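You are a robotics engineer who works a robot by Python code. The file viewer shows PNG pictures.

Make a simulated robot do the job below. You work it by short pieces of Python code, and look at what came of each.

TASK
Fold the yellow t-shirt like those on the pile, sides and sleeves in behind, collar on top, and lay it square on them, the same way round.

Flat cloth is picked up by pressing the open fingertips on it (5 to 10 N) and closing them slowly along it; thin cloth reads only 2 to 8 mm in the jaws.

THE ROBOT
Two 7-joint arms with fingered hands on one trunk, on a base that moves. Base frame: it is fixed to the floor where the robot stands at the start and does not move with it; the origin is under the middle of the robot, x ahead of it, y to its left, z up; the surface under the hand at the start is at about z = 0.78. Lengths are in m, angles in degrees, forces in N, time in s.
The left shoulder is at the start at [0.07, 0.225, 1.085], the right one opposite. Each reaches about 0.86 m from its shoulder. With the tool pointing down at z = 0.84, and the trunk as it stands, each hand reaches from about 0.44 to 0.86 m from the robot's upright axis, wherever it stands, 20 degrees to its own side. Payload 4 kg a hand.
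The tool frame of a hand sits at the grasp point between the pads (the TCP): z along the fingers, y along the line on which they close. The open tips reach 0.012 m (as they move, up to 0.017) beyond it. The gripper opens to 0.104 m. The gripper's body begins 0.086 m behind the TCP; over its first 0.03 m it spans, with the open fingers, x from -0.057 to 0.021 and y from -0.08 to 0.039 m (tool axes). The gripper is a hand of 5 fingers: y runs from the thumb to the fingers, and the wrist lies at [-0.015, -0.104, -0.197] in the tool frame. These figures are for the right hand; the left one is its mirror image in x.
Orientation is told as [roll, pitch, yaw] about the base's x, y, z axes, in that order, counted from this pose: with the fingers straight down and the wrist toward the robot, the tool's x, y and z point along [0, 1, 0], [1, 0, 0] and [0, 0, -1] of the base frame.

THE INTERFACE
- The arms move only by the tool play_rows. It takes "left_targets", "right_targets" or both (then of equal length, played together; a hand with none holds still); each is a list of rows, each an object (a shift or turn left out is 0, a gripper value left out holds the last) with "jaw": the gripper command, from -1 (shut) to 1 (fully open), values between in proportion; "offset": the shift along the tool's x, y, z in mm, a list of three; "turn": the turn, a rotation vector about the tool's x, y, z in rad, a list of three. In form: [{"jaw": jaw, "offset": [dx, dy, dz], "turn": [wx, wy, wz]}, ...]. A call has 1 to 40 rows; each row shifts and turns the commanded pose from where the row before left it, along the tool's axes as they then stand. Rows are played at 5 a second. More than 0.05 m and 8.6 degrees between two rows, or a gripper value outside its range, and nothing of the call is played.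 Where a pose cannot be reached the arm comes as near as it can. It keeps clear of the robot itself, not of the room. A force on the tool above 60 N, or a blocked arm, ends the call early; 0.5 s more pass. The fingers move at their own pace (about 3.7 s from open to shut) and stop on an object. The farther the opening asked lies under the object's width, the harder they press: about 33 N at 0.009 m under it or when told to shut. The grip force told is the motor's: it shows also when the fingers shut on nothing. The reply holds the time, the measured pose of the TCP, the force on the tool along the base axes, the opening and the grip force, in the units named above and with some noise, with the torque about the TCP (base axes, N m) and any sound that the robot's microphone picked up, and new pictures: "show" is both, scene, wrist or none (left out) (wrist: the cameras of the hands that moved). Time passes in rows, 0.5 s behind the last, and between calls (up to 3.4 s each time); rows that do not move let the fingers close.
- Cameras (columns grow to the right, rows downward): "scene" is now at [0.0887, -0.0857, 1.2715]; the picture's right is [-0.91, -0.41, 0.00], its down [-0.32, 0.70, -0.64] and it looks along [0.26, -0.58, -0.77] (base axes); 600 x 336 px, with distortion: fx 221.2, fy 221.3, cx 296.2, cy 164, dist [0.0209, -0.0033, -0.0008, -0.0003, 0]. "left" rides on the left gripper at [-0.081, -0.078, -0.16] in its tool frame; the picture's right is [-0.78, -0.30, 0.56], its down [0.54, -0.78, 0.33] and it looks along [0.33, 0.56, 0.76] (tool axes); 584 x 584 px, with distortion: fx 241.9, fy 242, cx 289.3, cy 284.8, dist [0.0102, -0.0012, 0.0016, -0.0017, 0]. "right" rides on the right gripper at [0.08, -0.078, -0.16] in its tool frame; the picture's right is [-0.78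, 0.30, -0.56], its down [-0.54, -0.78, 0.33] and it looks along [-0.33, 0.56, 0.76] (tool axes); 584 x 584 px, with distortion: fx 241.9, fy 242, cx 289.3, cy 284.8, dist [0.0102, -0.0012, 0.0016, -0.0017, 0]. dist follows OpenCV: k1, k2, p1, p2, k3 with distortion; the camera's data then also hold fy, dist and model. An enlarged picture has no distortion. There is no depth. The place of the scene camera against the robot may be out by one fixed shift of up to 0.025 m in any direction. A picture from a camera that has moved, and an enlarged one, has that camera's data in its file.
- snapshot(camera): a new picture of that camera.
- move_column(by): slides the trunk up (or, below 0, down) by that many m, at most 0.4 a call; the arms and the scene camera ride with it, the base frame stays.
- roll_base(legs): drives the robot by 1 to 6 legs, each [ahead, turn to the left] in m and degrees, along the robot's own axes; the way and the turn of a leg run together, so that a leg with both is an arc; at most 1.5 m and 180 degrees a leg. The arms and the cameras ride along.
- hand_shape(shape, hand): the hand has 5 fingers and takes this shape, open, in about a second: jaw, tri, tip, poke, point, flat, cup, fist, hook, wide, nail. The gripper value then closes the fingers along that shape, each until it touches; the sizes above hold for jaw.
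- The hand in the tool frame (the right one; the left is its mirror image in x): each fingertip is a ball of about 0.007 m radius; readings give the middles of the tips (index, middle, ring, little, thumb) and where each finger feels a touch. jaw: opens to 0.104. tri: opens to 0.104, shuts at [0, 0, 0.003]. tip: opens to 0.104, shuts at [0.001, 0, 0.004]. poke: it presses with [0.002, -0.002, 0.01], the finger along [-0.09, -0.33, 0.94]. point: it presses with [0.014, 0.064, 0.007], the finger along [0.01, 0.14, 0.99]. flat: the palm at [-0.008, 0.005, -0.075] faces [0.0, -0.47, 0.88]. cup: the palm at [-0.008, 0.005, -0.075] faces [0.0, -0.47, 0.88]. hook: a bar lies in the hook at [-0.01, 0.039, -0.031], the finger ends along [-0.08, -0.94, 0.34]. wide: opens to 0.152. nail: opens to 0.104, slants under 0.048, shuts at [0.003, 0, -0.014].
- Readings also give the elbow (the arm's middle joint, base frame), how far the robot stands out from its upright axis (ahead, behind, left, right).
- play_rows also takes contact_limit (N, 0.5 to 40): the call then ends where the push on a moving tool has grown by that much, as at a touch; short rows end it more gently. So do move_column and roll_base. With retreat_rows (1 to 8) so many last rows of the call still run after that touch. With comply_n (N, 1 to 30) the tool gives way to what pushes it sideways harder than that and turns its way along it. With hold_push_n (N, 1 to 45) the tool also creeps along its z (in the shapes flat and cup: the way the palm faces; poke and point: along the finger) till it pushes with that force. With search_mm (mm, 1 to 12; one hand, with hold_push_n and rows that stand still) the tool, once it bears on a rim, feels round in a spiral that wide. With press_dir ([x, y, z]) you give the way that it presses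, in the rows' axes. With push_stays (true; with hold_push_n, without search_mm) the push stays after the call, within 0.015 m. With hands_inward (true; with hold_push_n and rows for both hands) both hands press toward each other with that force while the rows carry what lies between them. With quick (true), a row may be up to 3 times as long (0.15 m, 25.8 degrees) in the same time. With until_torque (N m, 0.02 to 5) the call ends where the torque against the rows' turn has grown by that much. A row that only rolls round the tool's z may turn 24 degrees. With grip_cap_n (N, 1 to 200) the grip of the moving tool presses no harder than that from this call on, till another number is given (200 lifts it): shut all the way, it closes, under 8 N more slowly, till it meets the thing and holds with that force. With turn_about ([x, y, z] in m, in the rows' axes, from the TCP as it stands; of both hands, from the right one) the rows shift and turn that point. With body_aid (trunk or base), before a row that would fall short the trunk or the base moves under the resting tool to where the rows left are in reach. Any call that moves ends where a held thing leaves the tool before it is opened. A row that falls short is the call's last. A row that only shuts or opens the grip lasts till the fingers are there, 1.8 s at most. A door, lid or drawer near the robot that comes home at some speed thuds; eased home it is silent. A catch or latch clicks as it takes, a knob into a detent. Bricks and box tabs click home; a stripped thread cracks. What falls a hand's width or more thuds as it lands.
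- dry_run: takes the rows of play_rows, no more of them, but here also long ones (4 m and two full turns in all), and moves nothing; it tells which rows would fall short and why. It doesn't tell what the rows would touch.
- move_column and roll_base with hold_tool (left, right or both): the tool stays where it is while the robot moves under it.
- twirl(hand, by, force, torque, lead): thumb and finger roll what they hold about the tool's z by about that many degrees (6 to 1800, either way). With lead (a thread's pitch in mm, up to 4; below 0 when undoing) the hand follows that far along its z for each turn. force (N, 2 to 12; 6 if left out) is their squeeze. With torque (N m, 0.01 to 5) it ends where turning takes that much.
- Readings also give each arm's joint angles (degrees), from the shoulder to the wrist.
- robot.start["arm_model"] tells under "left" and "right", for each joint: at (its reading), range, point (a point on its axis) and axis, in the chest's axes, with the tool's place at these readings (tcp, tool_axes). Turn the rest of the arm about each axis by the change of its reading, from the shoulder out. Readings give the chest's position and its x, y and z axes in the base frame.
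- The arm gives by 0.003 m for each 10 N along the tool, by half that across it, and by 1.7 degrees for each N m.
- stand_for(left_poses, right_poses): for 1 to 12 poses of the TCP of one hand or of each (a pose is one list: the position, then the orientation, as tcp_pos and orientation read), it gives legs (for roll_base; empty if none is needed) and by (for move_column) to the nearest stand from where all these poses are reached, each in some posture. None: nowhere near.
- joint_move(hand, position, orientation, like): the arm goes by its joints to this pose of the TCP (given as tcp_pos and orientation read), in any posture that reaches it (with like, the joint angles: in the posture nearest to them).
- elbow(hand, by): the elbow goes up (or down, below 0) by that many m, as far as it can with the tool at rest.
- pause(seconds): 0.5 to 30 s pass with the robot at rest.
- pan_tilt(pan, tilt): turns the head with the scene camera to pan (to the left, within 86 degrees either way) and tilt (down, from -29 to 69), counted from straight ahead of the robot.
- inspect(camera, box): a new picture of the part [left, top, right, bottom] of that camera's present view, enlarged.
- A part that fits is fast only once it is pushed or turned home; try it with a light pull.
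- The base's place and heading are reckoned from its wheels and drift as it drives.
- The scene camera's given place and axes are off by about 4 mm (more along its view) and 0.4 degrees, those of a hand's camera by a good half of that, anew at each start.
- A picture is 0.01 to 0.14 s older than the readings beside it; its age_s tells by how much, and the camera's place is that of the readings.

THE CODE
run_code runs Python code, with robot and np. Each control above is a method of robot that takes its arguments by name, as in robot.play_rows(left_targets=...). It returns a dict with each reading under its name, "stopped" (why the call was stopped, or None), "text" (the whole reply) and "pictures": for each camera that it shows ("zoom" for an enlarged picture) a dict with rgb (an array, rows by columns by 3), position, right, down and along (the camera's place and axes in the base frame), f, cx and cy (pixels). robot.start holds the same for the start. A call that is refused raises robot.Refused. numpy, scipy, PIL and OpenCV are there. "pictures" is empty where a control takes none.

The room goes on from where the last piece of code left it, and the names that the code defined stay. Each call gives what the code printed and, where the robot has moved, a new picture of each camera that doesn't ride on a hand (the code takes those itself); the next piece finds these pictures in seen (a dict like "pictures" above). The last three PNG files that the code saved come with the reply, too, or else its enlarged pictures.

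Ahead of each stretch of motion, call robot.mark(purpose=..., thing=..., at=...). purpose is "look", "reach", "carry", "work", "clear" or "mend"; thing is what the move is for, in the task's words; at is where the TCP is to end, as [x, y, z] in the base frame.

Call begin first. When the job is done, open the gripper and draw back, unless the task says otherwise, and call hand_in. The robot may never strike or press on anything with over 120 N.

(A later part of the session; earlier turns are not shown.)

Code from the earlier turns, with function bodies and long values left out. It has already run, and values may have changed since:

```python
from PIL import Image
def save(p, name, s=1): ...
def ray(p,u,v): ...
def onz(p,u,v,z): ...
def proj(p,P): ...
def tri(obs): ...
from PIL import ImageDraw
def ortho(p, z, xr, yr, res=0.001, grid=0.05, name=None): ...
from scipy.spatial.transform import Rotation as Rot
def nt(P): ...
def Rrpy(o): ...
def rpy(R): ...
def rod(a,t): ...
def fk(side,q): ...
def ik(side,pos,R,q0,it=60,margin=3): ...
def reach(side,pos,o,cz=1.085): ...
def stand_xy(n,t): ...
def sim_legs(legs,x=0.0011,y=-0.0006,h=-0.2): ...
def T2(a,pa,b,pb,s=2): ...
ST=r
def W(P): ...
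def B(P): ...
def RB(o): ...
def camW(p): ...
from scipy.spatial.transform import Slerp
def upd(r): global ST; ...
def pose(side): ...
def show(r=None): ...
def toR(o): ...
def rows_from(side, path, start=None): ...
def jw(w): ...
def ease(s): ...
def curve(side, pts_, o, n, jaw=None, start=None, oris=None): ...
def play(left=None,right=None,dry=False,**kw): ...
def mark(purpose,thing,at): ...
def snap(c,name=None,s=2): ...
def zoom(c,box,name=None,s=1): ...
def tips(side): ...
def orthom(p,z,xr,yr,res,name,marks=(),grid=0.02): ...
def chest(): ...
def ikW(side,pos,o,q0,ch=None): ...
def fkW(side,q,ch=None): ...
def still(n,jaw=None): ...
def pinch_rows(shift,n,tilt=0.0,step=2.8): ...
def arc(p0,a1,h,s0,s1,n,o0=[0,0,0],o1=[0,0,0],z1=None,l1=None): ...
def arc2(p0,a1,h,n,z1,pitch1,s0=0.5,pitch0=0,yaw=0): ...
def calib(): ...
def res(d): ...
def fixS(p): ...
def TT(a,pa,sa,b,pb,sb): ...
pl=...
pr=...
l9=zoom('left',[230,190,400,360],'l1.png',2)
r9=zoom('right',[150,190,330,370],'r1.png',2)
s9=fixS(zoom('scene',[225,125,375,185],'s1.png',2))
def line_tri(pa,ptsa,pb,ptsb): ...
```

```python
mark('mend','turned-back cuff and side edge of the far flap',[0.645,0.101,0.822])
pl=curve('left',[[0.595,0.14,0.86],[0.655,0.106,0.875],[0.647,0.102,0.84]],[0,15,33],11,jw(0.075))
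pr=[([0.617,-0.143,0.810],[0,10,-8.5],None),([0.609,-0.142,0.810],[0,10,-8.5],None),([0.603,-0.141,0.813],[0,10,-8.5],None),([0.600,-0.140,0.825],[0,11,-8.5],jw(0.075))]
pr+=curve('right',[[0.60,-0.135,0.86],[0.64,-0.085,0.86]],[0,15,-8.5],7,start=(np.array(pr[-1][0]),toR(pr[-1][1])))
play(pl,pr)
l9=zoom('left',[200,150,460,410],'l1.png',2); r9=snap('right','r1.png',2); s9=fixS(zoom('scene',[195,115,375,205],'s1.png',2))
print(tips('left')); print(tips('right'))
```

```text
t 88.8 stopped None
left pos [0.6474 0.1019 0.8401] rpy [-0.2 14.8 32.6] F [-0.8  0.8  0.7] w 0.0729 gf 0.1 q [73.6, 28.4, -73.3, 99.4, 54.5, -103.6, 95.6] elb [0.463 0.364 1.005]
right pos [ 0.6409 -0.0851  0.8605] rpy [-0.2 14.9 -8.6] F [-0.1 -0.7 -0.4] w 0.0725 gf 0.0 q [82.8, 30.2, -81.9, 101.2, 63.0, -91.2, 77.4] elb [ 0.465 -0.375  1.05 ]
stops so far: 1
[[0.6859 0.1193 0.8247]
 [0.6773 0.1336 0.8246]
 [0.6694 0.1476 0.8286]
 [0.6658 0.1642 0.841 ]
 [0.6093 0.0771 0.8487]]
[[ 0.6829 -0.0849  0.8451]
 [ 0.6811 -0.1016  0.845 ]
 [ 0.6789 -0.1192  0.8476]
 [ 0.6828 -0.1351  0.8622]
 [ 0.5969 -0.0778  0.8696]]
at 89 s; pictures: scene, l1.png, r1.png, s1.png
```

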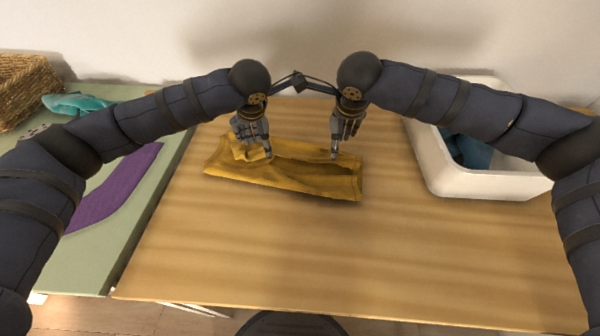

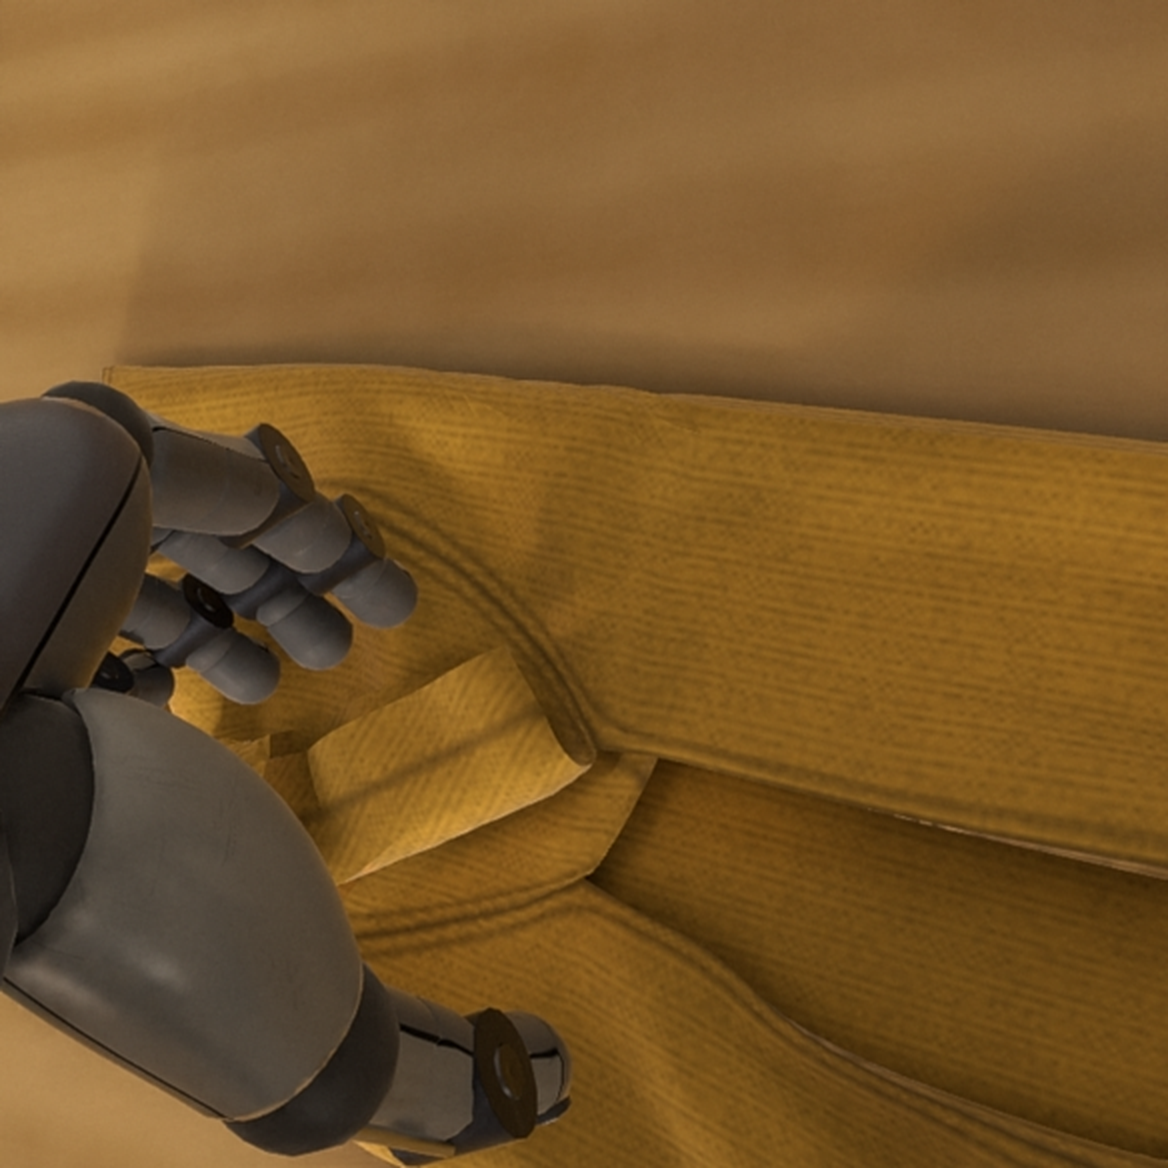

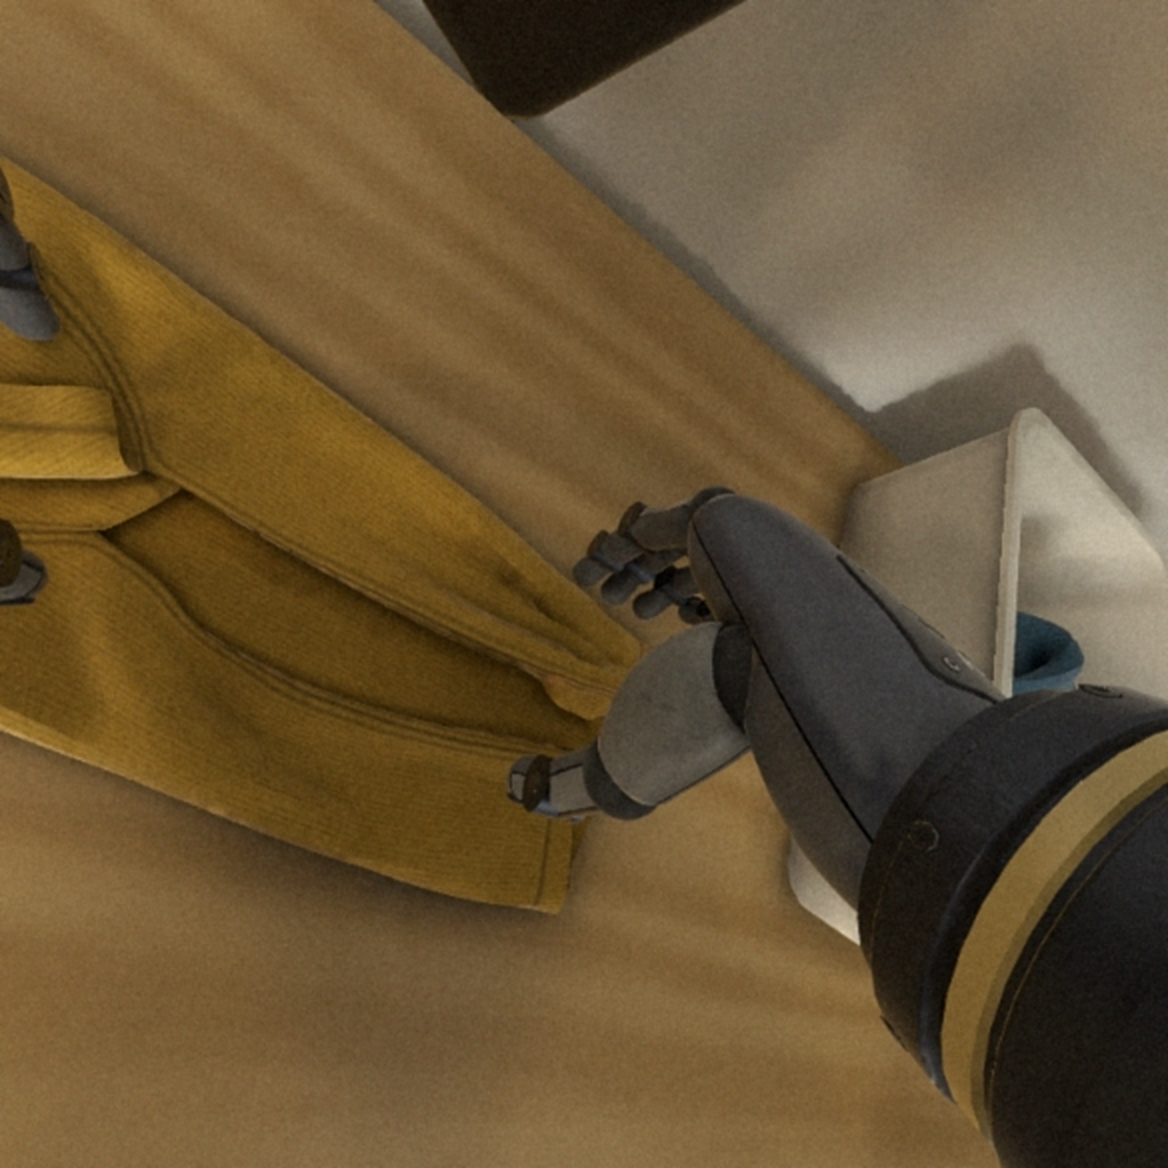

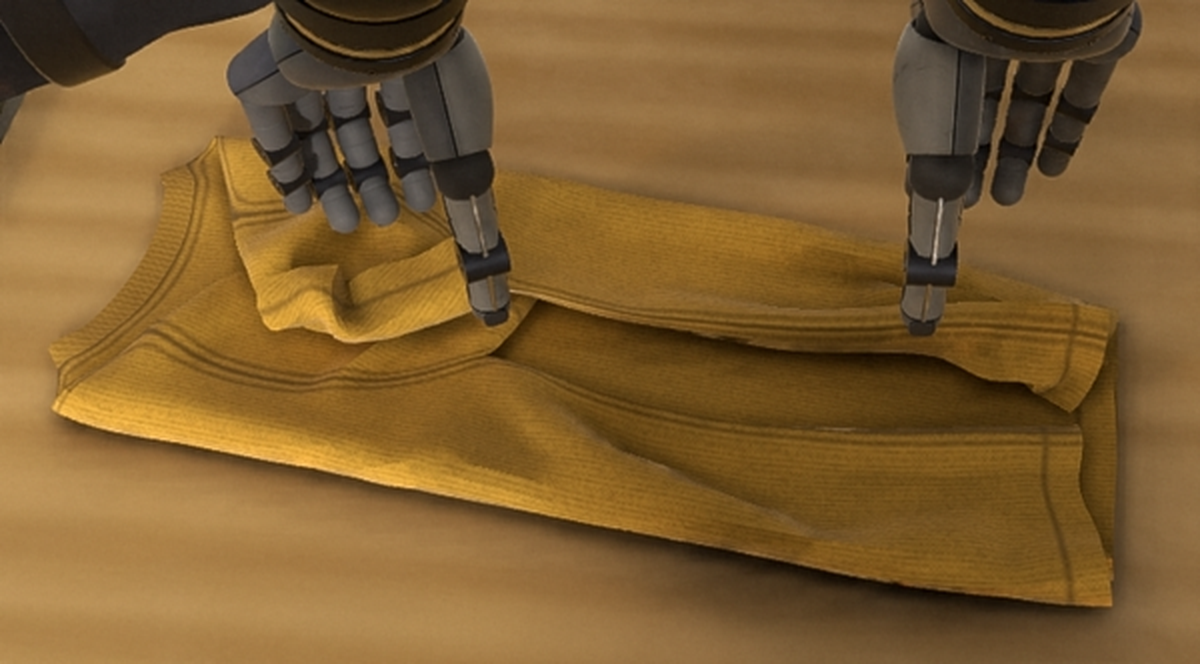

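```python
CAM={'left':np.array([-0.081,-0.078,-0.16]),'right':np.array([0.08,-0.078,-0.16])}
def camd(pl,pr): return np.round([np.linalg.norm(np.array(a[0])+toR(a[1])@CAM['left']-np.array(b[0])-toR(b[1])@CAM['right']) for a,b in zip(pl,pr)],3)
print(camd([pose('left')],[pose('right')]))
dl=np.array([-0.87,-0.49,0]); P=np.array([0.647,0.103,0])
pl=[(P+[0,0,z],[0,15,31],None) for z in (0.836,0.830,0.825,0.822)]
pl+=[(P+dl*d+[0,0,z],[0,15,y],None) for d,z,y in [(0.007,0.8215,30),(0.015,0.8215,29),(0.024,0.8225,28),(0.033,0.824,27),(0.043,0.826,26),(0.053,0.826,25),(0.063,0.825,24),(0.073,0.824,23),(0.082,0.826,22),(0.087,0.838,21),(0.088,0.855,20)]]
dr=np.array([-0.989,0.147,0]); Q=np.array([0.634,-0.126,0])
pr=[([0.639,-0.100,0.858],[0,15,-10],None),([0.636,-0.117,0.848],[0,15,-12],None),(Q+[0,0,0.834],[0,15,-14],None),(Q+[0,0,0.825],[0,15,-15],None)]
pr+=[(Q+dr*d+[0,0,z],[0,15,-15],None) for d,z in [(0.005,0.823),(0.011,0.823),(0.018,0.8225),(0.025,0.822),(0.032,0.821),(0.039,0.820),(0.046,0.8195),(0.053,0.819),(0.058,0.821),(0.061,0.835),(0.062,0.855)]]
print(camd(pl,pr))
mark('mend','turned-back cuff and side edge of the far flap',pl[-1][0])
play(pl,pr)
l9=snap('left','l1.png',2); r9=snap('right','r1.png',2); s9=fixS(zoom('scene',[195,115,375,205],'s1.png',2))
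```

```text
[0.05]
[0.056 0.065 0.069 0.068 0.062 0.057 0.051 0.045 0.039 0.032 0.026 0.019
 0.013 0.008 0.006]
t 92.1 stopped None
left pos [0.5698 0.0598 0.8556] rpy [ 0.4 15.3 20.1] F [-0.4 -1.7  0.2] w 0.0729 gf 0.1 q [81.3, 28.1, -82.1, 113.5, 63.1, -101.8, 101.3] elb [0.472 0.361 1.04 ]
right pos [ 0.5711 -0.1167  0.8544] rpy [  0.3  15.3 -14.9] F [ 0.2 -1.4 -1.4] w 0.0725 gf 0.0 q [80.6, 38.8, -81.3, 118.2, 63.0, -96.4, 91.1] elb [ 0.438 -0.419  1.042]
stops so far: 1
at 92 s; pictures: scene, l1.png, r1.png, s1.png
```

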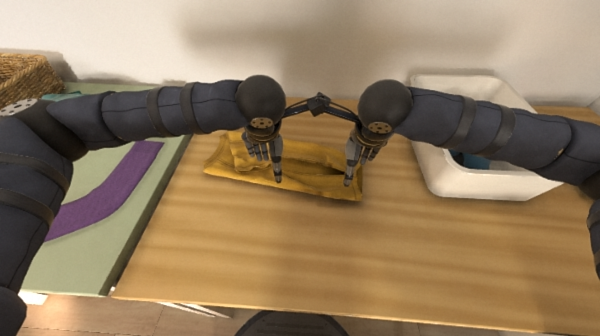

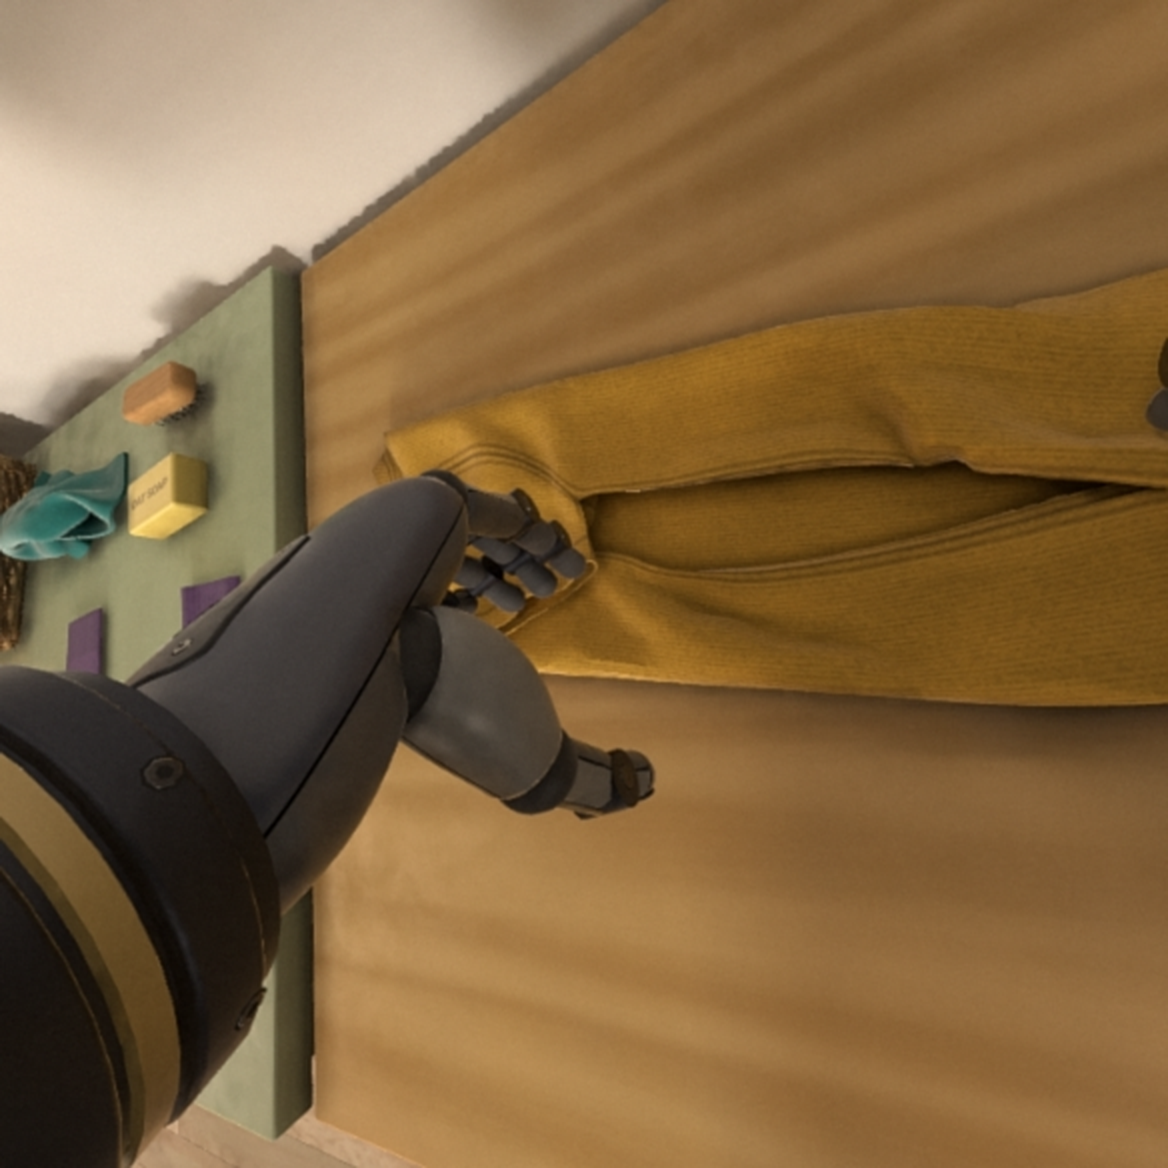

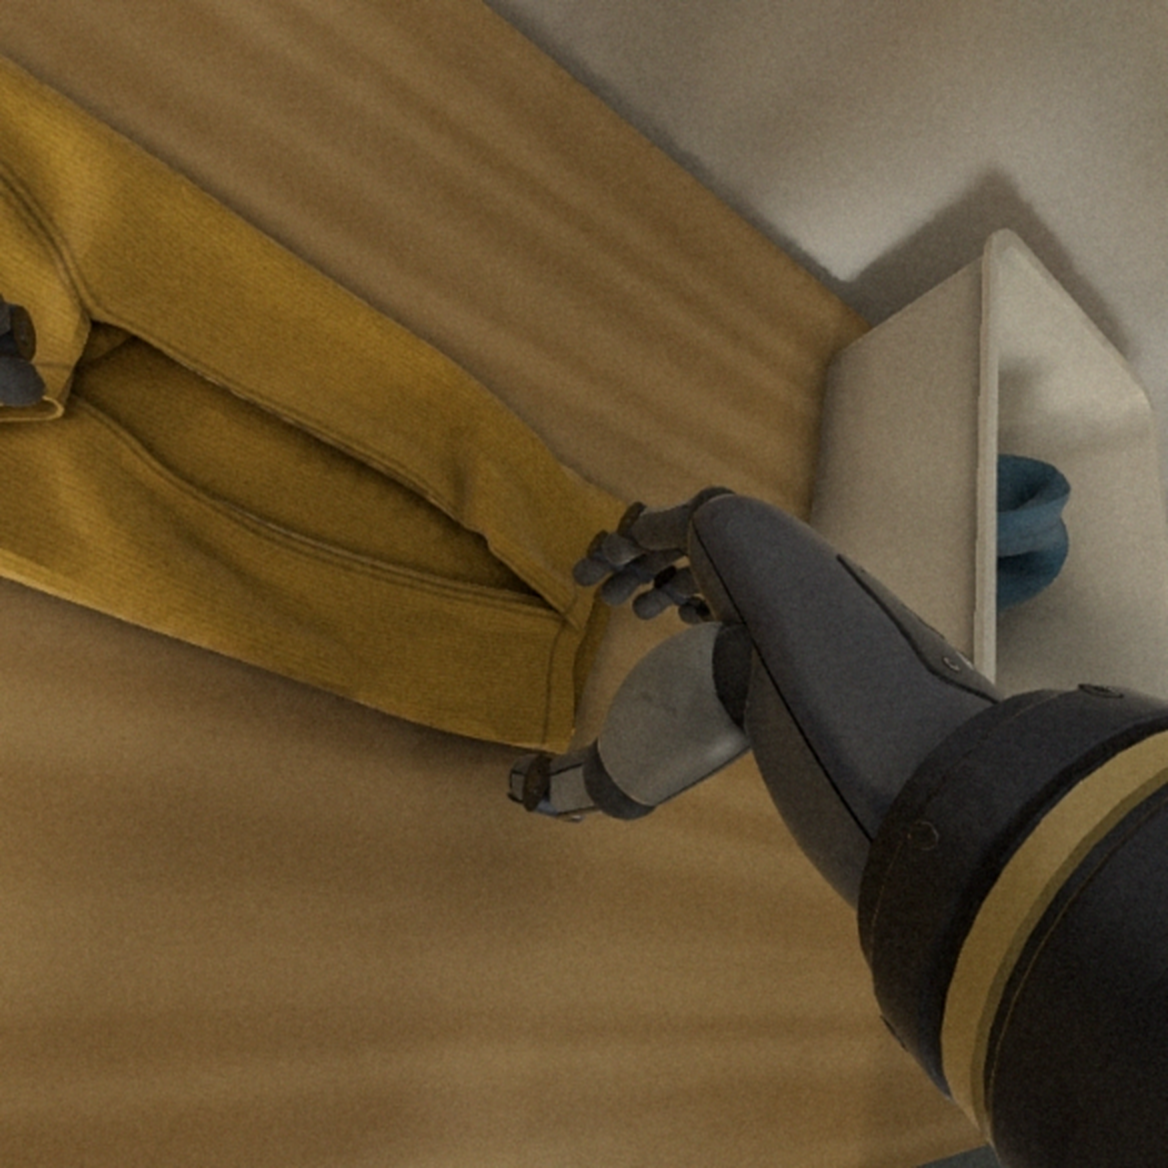

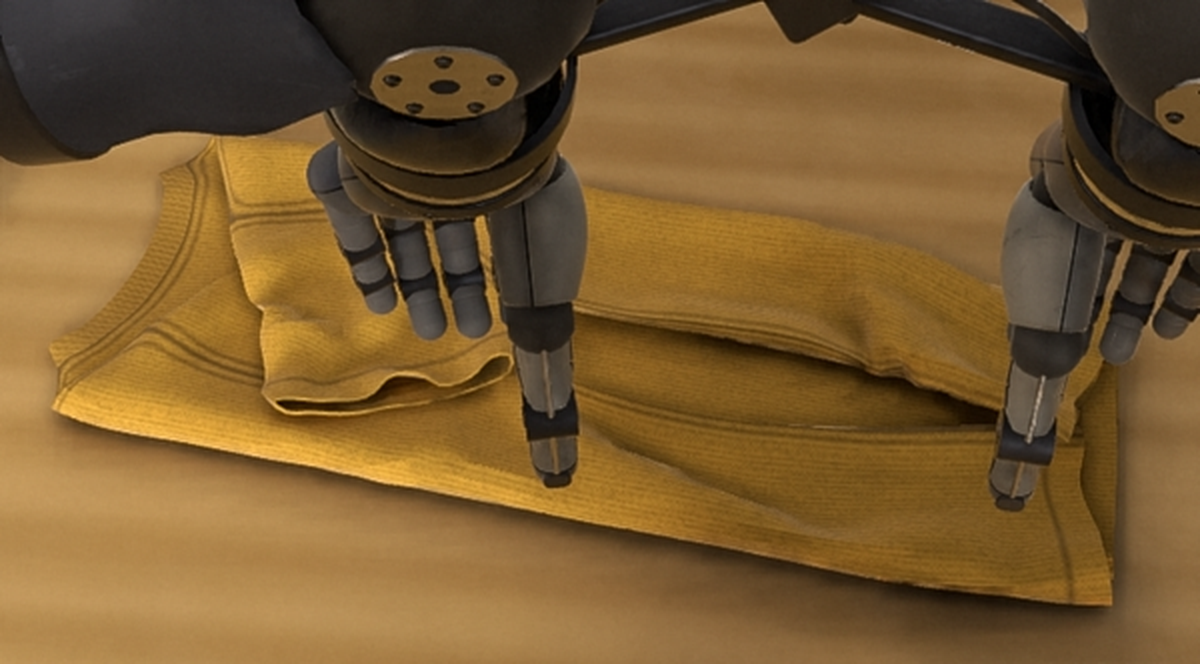

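```python
ortho(s9,0.79,(0.48,0.82),(-0.25,0.33),res=0.0005,grid=0.02,name='o1.png')
ortho(r9,0.79,(0.48,0.82),(-0.25,0.33),res=0.0005,grid=0.02,name='o2.png')
def spheres(side,p,R,w=0.04):
    h=w/2+0.007; S=[]
    for x in (0.006,-0.02,-0.043):
        S+=[([x,h,0.0],0.009),([x,h+0.008,-0.03],0.011),([x,0.028,-0.06],0.012),([x,0.012,-0.09],0.018),([x*0.7-0.005,-0.015,-0.115],0.022)]
    S+=[([0,-h,0],0.009),([0.003,-h-0.01,-0.03],0.011),([0.005,-0.04,-0.06],0.017),([0,-0.045,-0.09],0.02),([-0.015,-0.05,-0.13],0.04),([-0.015,-0.075,-0.16],0.04),([-0.015,-0.104,-0.197],0.05),([0.08,-0.078,-0.16],0.024),([0.045,-0.076,-0.16],0.012)]
    C=np.array([s[0] for s in S],float); r=np.array([s[1] for s in S])
    if side=='left': C[:,0]*=-1
    return np.array(p)+C@toR(R).T,r
def clear(pl,pr,w=0.04):
    out=[]
    for a,b in zip(pl,pr):
        A,ra=spheres('left',a[0],a[1],w); Bq,rb=spheres('right',b[0],b[1],w)
        out.append((np.linalg.norm(A[:,None]-Bq[None],axis=2)-ra[:,None]-rb[None]).min())
    return np.round(out,3)
def path2(side,ctrl,o,n,jaw=None,lead=1.0,start=None):
    # like curve, but the turn is done within the first part (lead) of the rows
    P=curve(side,ctrl,o,n,jaw,start=start); p,R=start if start is not None else pose(side)
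    sl=Slerp([0,1],Rot.from_matrix([R,toR(o)]))
    return [(q,sl(min(1,(i+1)/(n*lead))).as_matrix(),j) for i,(q,_,j) in enumerate(P)]
pl=path2('left',[[0.62,0.10,0.88],[0.70,0.02,0.90],[0.67,-0.13,0.88],[0.662,-0.147,0.84]],[0,0,-98.5],18,jw(0.036),0.9)
pr=path2('right',[[0.55,-0.16,0.86],[0.555,-0.14,0.86],[0.555,-0.133,0.84]],[0,0,81.5],18,jw(0.036),0.75)
print(clear(pl,pr,0.05))
play(pl,pr,dry=True)
```

```text
[-0.026 -0.006  0.017  0.04   0.061  0.079  0.095  0.104  0.093  0.076
  0.06   0.05   0.045  0.036  0.03   0.027  0.026  0.027]
every row is in reach
left fingertips at the last pose, as now bent (base frame): [[0.387, -0.767, 0.836], [0.401, -0.777, 0.837], [0.415, -0.785, 0.841], [0.427, -0.796, 0.855], [0.44, -0.694, 0.837]]
right fingertips at the last pose, as now bent (base frame): [[0.341, -0.637, 0.836], [0.356, -0.645, 0.836], [0.37, -0.654, 0.839], [0.384, -0.66, 0.854], [0.299, -0.715, 0.837]]
at 92 s; pictures: scene, o1.png, o2.png
```

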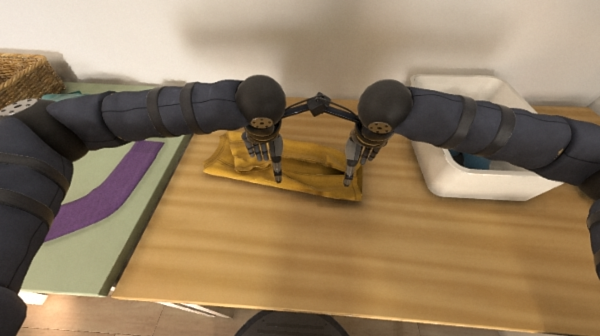

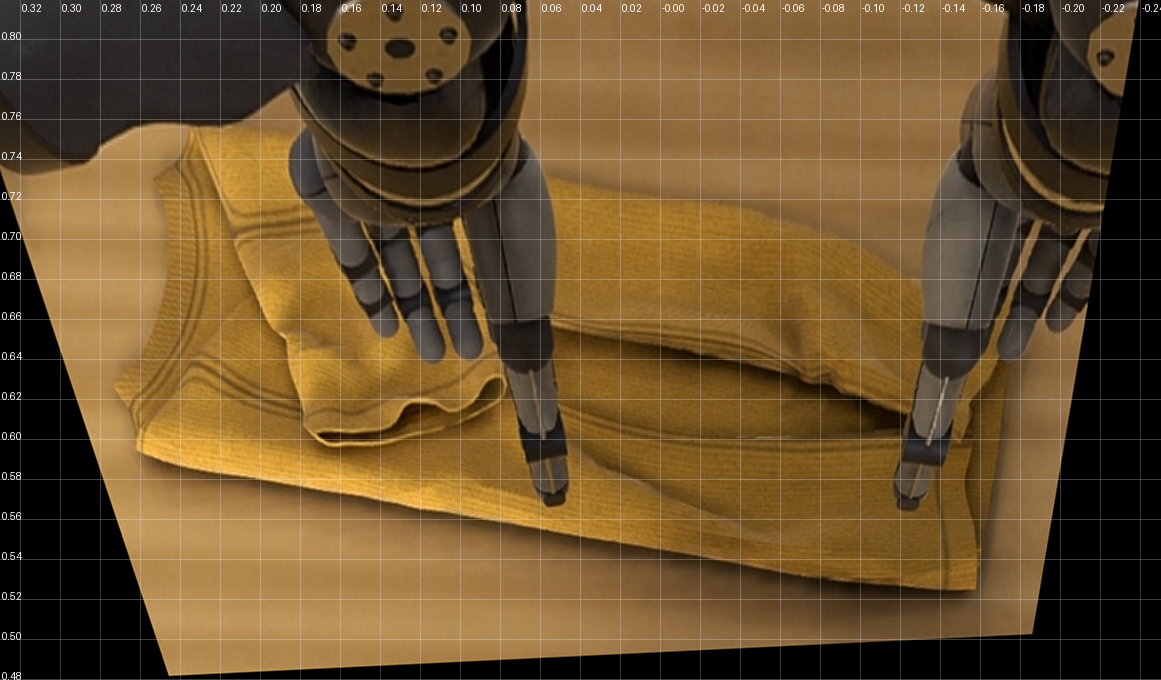

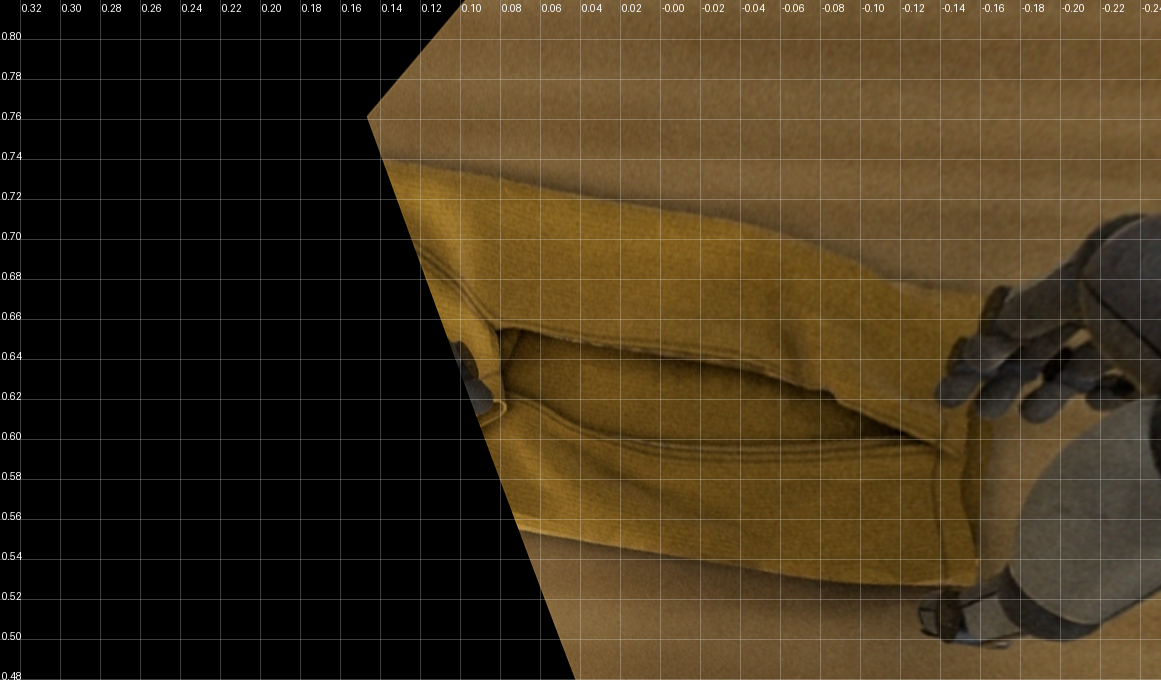

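```python
pl=path2('left',[[0.62,0.11,0.88],[0.70,0.03,0.90],[0.66,-0.12,0.88],[0.644,-0.143,0.84]],[0,0,-100.5],18,jw(0.037),0.9)
pr=path2('right',[[0.55,-0.16,0.86],[0.55,-0.135,0.86],[0.551,-0.126,0.84]],[0,0,79.5],18,jw(0.037),0.75)
c=clear(pl,pr,0.045); print(c); assert c[2:].min()>0.005
mark('reach','hem corners of the yellow t-shirt',[0.644,-0.143,0.84])
play(pl,pr)
l9=snap('left','l1.png',2); r9=snap('right','r1.png',2)
Il=ortho(l9,0.79,(0.48,0.74),(-0.24,-0.02),res=0.0004,grid=0.02); Ir=ortho(r9,0.79,(0.48,0.74),(-0.24,-0.02),res=0.0004,grid=0.02)
def markI(I,xr,yr,res,marks):
    d=ImageDraw.Draw(I)
    for m in marks:
        r_=(xr[1]-m[0])/res; c=(yr[1]-m[1])/res; k=0.007/res; d.ellipse([c-k,r_-k,c+k,r_+k],outline=(255,0,0))
    return I
M=np.r_[tips('left'),tips('right')]
Image.fromarray(np.hstack([np.array(markI(I,(0.48,0.74),(-0.24,-0.02),0.0004,M)) for I in (Il,Ir)])).save('o1.png')
```

```text
[-0.025 -0.004  0.02   0.044  0.066  0.084  0.1    0.11   0.099  0.08
  0.059  0.045  0.038  0.028  0.02   0.015  0.015  0.015]
t 96.2 stopped None
left pos [ 0.6448 -0.143   0.8402] rpy [   0.1    0.  -100.4] F [ 0.3 -0.9 -0.2] w 0.0357 gf 0.1 q [75.9, 0.5, -73.8, 60.9, 95.7, -69.8, -46.3] elb [0.496 0.207 1.009]
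right pos [ 0.5516 -0.1258  0.8399] rpy [-0.2  0.2 79.4] F [ 0.7  0.4 -0.9] w 0.0366 gf 0.1 q [74.1, 55.1, -79.1, 115.3, 95.0, -57.5, -24.4] elb [ 0.369 -0.486  1.031]
stops so far: 1
at 96 s; pictures: scene, l1.png, r1.png, o1.png
```

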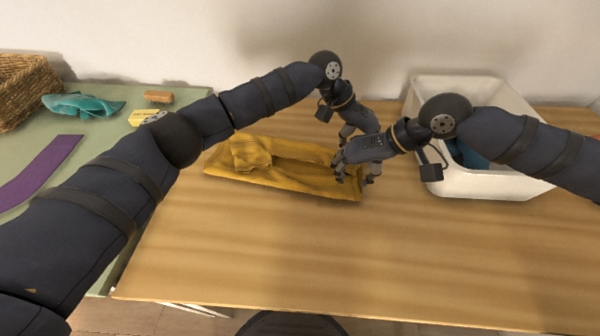

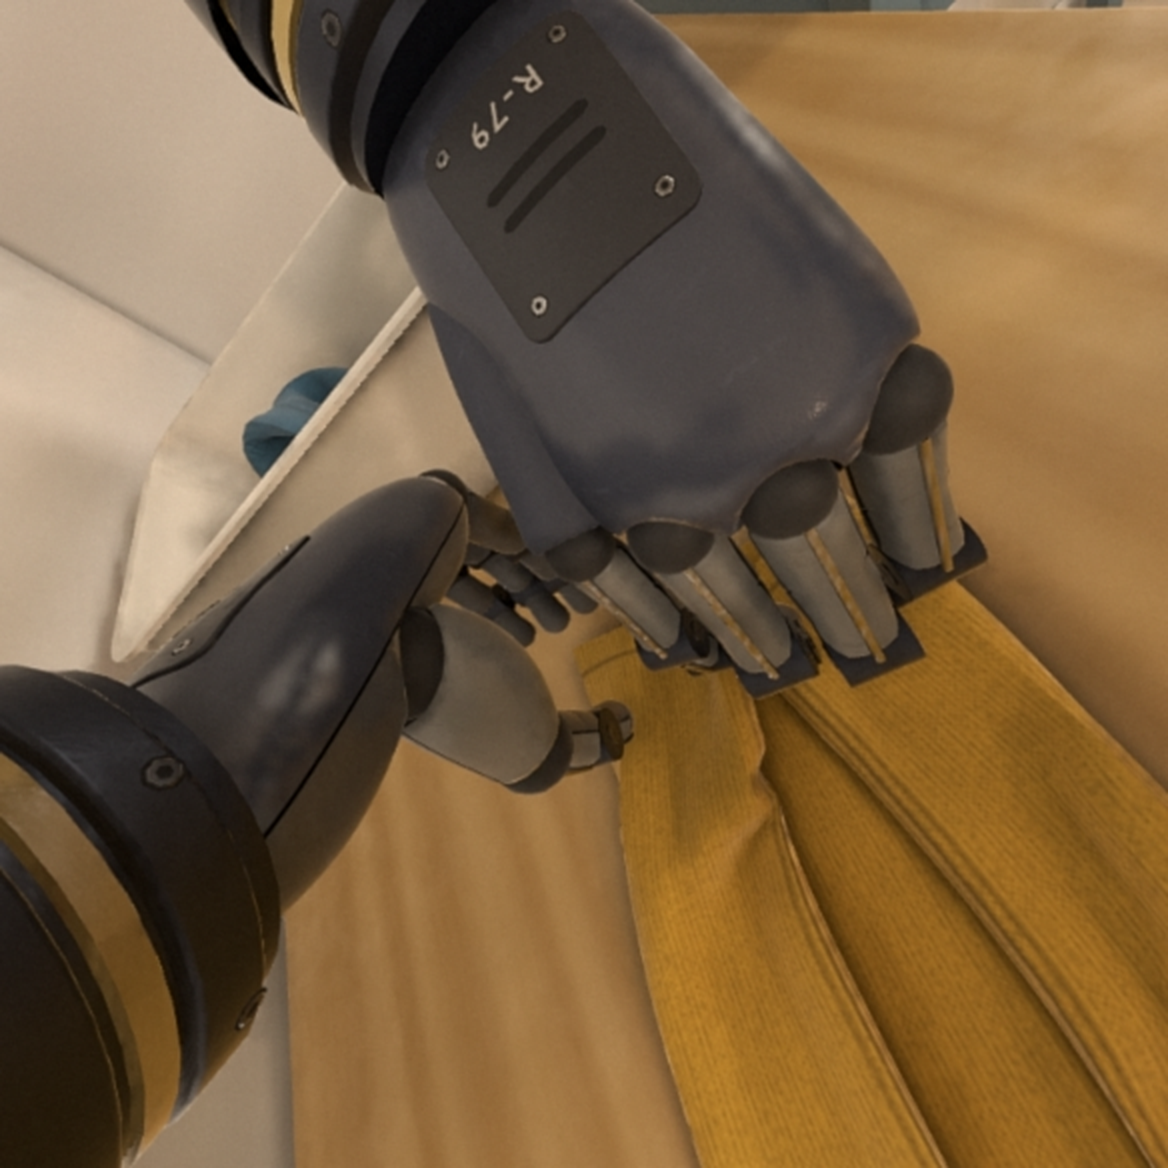

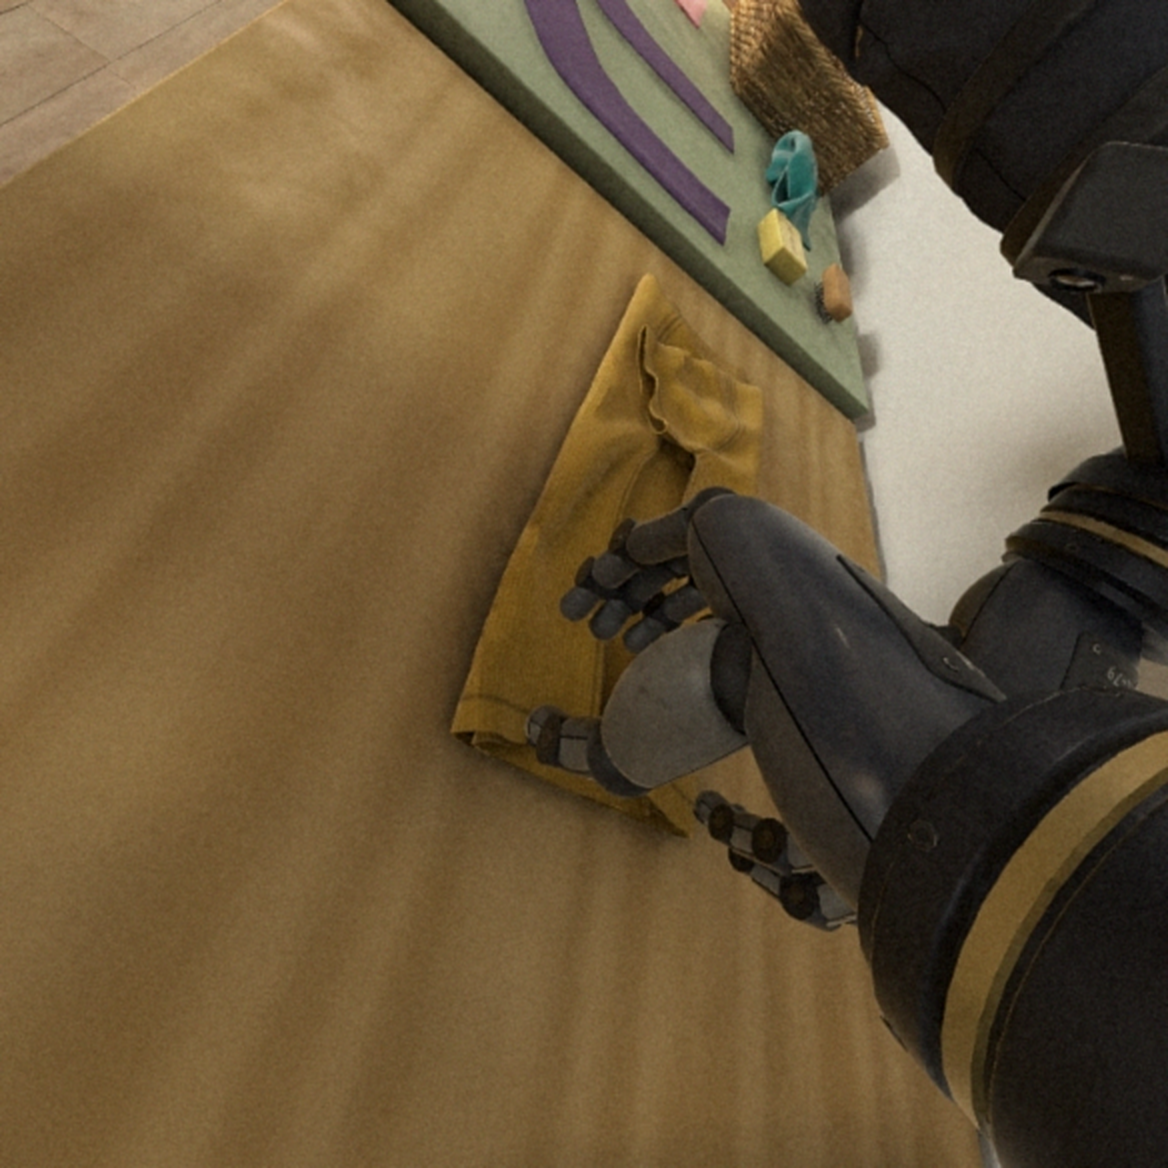

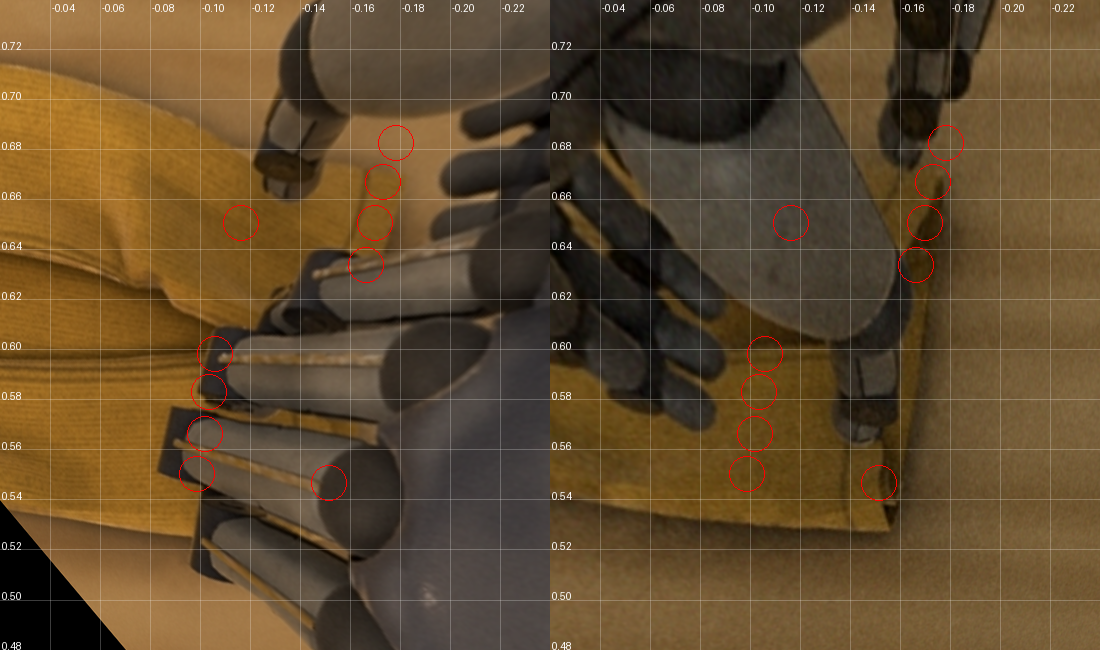

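```python
mark('reach','hem corners of the yellow t-shirt',[0.646,-0.135,0.797])
play(curve('left',[[0.646,-0.135,0.82],[0.646,-0.135,0.802]],[0,0,-100.5],5),curve('right',[[0.552,-0.119,0.82],[0.552,-0.119,0.802]],[0,0,79.5],5))
r=upd(robot.play_rows(left_targets=still(6),right_targets=still(6),hold_push_n=7)); show()
mark('work','pinch the hem of the yellow t-shirt',[0.646,-0.135,0.797])
r=upd(robot.play_rows(left_targets=pinch_rows(0.001,10,-0.5),right_targets=pinch_rows(0.001,10,-0.5),hold_push_n=7,grip_cap_n=14)); show()
print(ST['left_fingertips'],ST['right_fingertips'])
l5=zoom('left',[220,240,440,460],'l1.png'); r5=zoom('right',[160,230,400,470],'r1.png'); s9=fixS(zoom('scene',[195,115,395,215],'s1.png',2))
```

```text
t 97.4 stopped None
left pos [ 0.6462 -0.1349  0.8013] rpy [   0.1    0.  -100.3] F [-0.5 -1.6  0.3] w 0.0357 gf 0.0 q [72.1, 1.3, -74.5, 60.1, 94.1, -67.7, -49.1] elb [0.489 0.212 0.987]
right pos [ 0.5522 -0.1193  0.8021] rpy [ 0.  -0.3 79.4] F [ 0.  -0.8 -1.3] w 0.0366 gf 0.0 q [69.8, 53.7, -80.7, 113.6, 91.5, -53.7, -25.7] elb [ 0.371 -0.481  1.014]
stops so far: 1
t 99.3 stopped None
left pos [ 0.646  -0.1353  0.7958] rpy [   0.3   -0.3 -100.3] F [-0.1 -1.   6.7] w 0.0377 gf 0.2 q [71.4, 1.1, -74.4, 59.5, 93.9, -67.1, -50.0] elb [0.489 0.21  0.983]
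right pos [ 0.5521 -0.1182  0.7951] rpy [-0.3 -0.3 79.4] F [-0.5 -0.3  7.2] w 0.0377 gf 0.0 q [68.9, 53.4, -81.0, 113.2, 90.6, -52.8, -26.0] elb [ 0.371 -0.48   1.01 ]
stops so far: 1
t 101.8 stopped None
left pos [ 0.6456 -0.1357  0.7966] rpy [   0.4   -0.5 -100.3] F [ 1.  -2.2  7. ] w 0.0 gf 14.0 q [71.3, 1.3, -74.3, 59.9, 93.8, -67.0, -49.8] elb [0.488 0.211 0.983]
right pos [ 0.5519 -0.1183  0.7958] rpy [-0.1 -0.8 79.4] F [-0.3 -1.6  7.8] w 0.0 gf 14.2 q [68.6, 53.7, -80.7, 113.1, 91.2, -52.6, -26.6] elb [ 0.37 -0.48  1.01]
stops so far: 1
[[-0.0082, 0.0052, 0.0051], [0.0109, 0.0053, 0.0041], [0.0274, -0.0004, 0.0009], [0.0432, 0.0031, -0.0121], [-0.001, -0.0105, 0.0042]] [[0.0079, 0.0034, 0.0042], [-0.0105, 0.004, 0.0042], [-0.0264, 0.0003, 0.0002], [-0.043, 0.0026, -0.0126], [0.0003, -0.013, 0.0032]]
at 102 s; pictures: scene, l1.png, r1.png, s1.png
```

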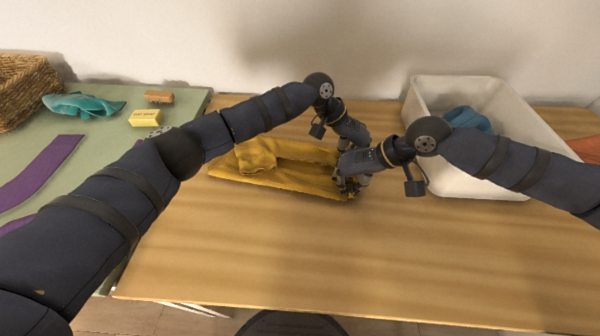

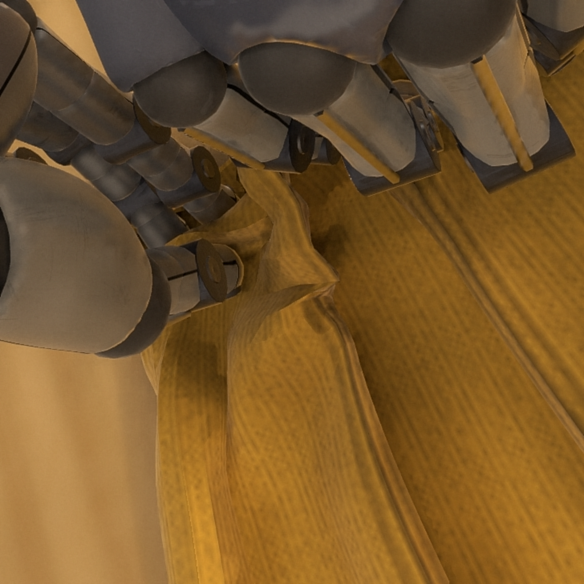

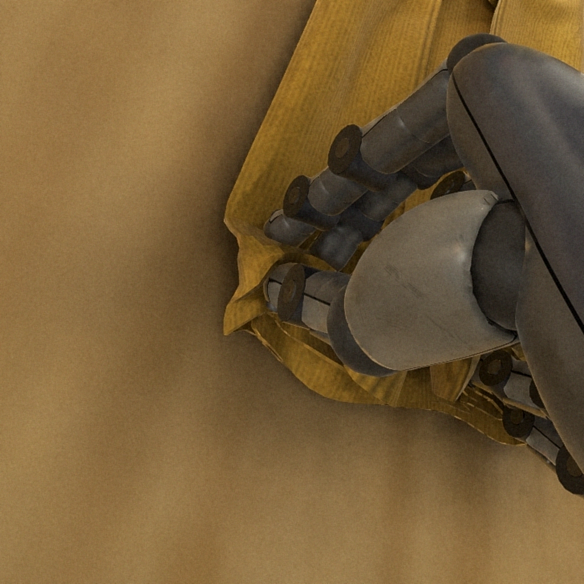

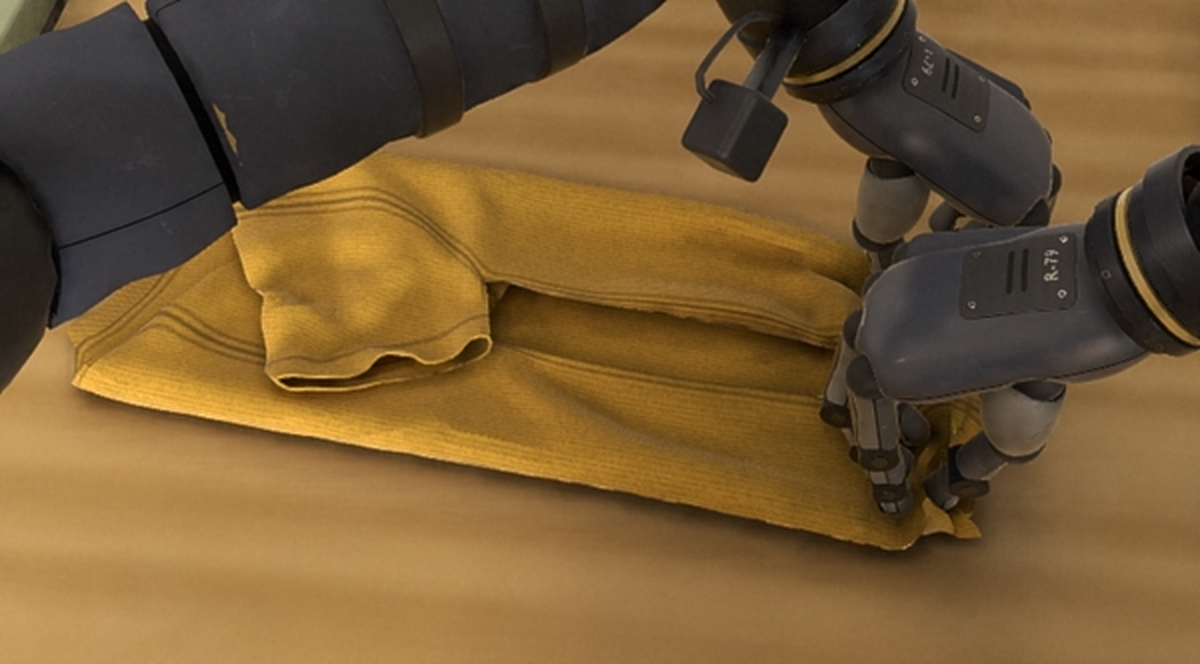

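```python
print('shoulder',onz(s9,73/2,384/2,0.787))
PL0=pose('left')[0]; PR0=pose('right')[0]
U=np.array([-0.181,-0.983,0]); D=0.313
def half(P0,s0,s1,n,o,z1=0.822,h=0.135): 
    E=P0-U*D; return arc(P0,E[0],h,s0,s1,n,o0=o,o1=o,z1=z1,l1=E[1])
AL=half(PL0,0,1,22,[0,0,-100.5]); AR=half(PR0,0,1,22,[0,0,79.5])
print(AL[-1][0],AR[-1][0]); play(AL,AR,dry=True)
mark('work','fold the hem of the yellow t-shirt up to the collar',AL[-1][0])
play(AL[:10],AR[:10])
print(ST['left_fingertips'],ST['right_fingertips'])
l5=snap('left','l1.png'); r5=snap('right','r1.png'); s9=fixS(zoom('scene',[185,75,385,215],'s1.png',2))
```

```text
shoulder [0.5905 0.2498 0.787 ]
[np.float64(0.7022683042565706), np.float64(0.17200288231639438), np.float64(0.822)] [np.float64(0.6085886465555718), np.float64(0.18934911340627897), np.float64(0.822)]
every row is in reach
left fingertips at the last pose, as now bent (base frame): [[0.572, -0.456, 0.813], [0.588, -0.467, 0.814], [0.604, -0.472, 0.817], [0.616, -0.482, 0.83], [0.587, -0.447, 0.814]]
right fingertips at the last pose, as now bent (base frame): [[0.495, -0.396, 0.812], [0.511, -0.406, 0.812], [0.522, -0.418, 0.815], [0.537, -0.425, 0.828], [0.493, -0.414, 0.813]]
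t 104.4 stopped None
left pos [ 0.6717 -0.0022  0.9373] rpy [  -0.2   -0.2 -100.8] F [-1.2 -2.2 -1. ] w 0.0 gf 14.3 q [81.6, 17.3, -64.8, 69.1, 102.9, -84.3, -49.9] elb [0.492 0.305 1.045]
right pos [0.5763 0.014  0.9355] rpy [ 0.2  0.5 79.4] F [-0.5 -0.3 -2. ] w 0.0 gf 13.9 q [86.1, 30.0, -76.2, 104.1, 93.7, -66.0, -6.3] elb [ 0.467 -0.375  1.068]
stops so far: 1
[[-0.009, 0.0053, 0.0042], [0.0109, 0.0053, 0.0041], [0.0274, -0.0004, 0.0009], [0.0432, 0.0031, -0.0121], [-0.001, -0.0105, 0.0042]] [[0.0079, 0.0034, 0.0042], [-0.0112, 0.005, 0.0044], [-0.0264, 0.0003, 0.0002], [-0.043, 0.0026, -0.0126], [-0.0008, -0.0131, 0.0032]]
at 105 s; pictures: scene, l1.png, r1.png, s1.png
```

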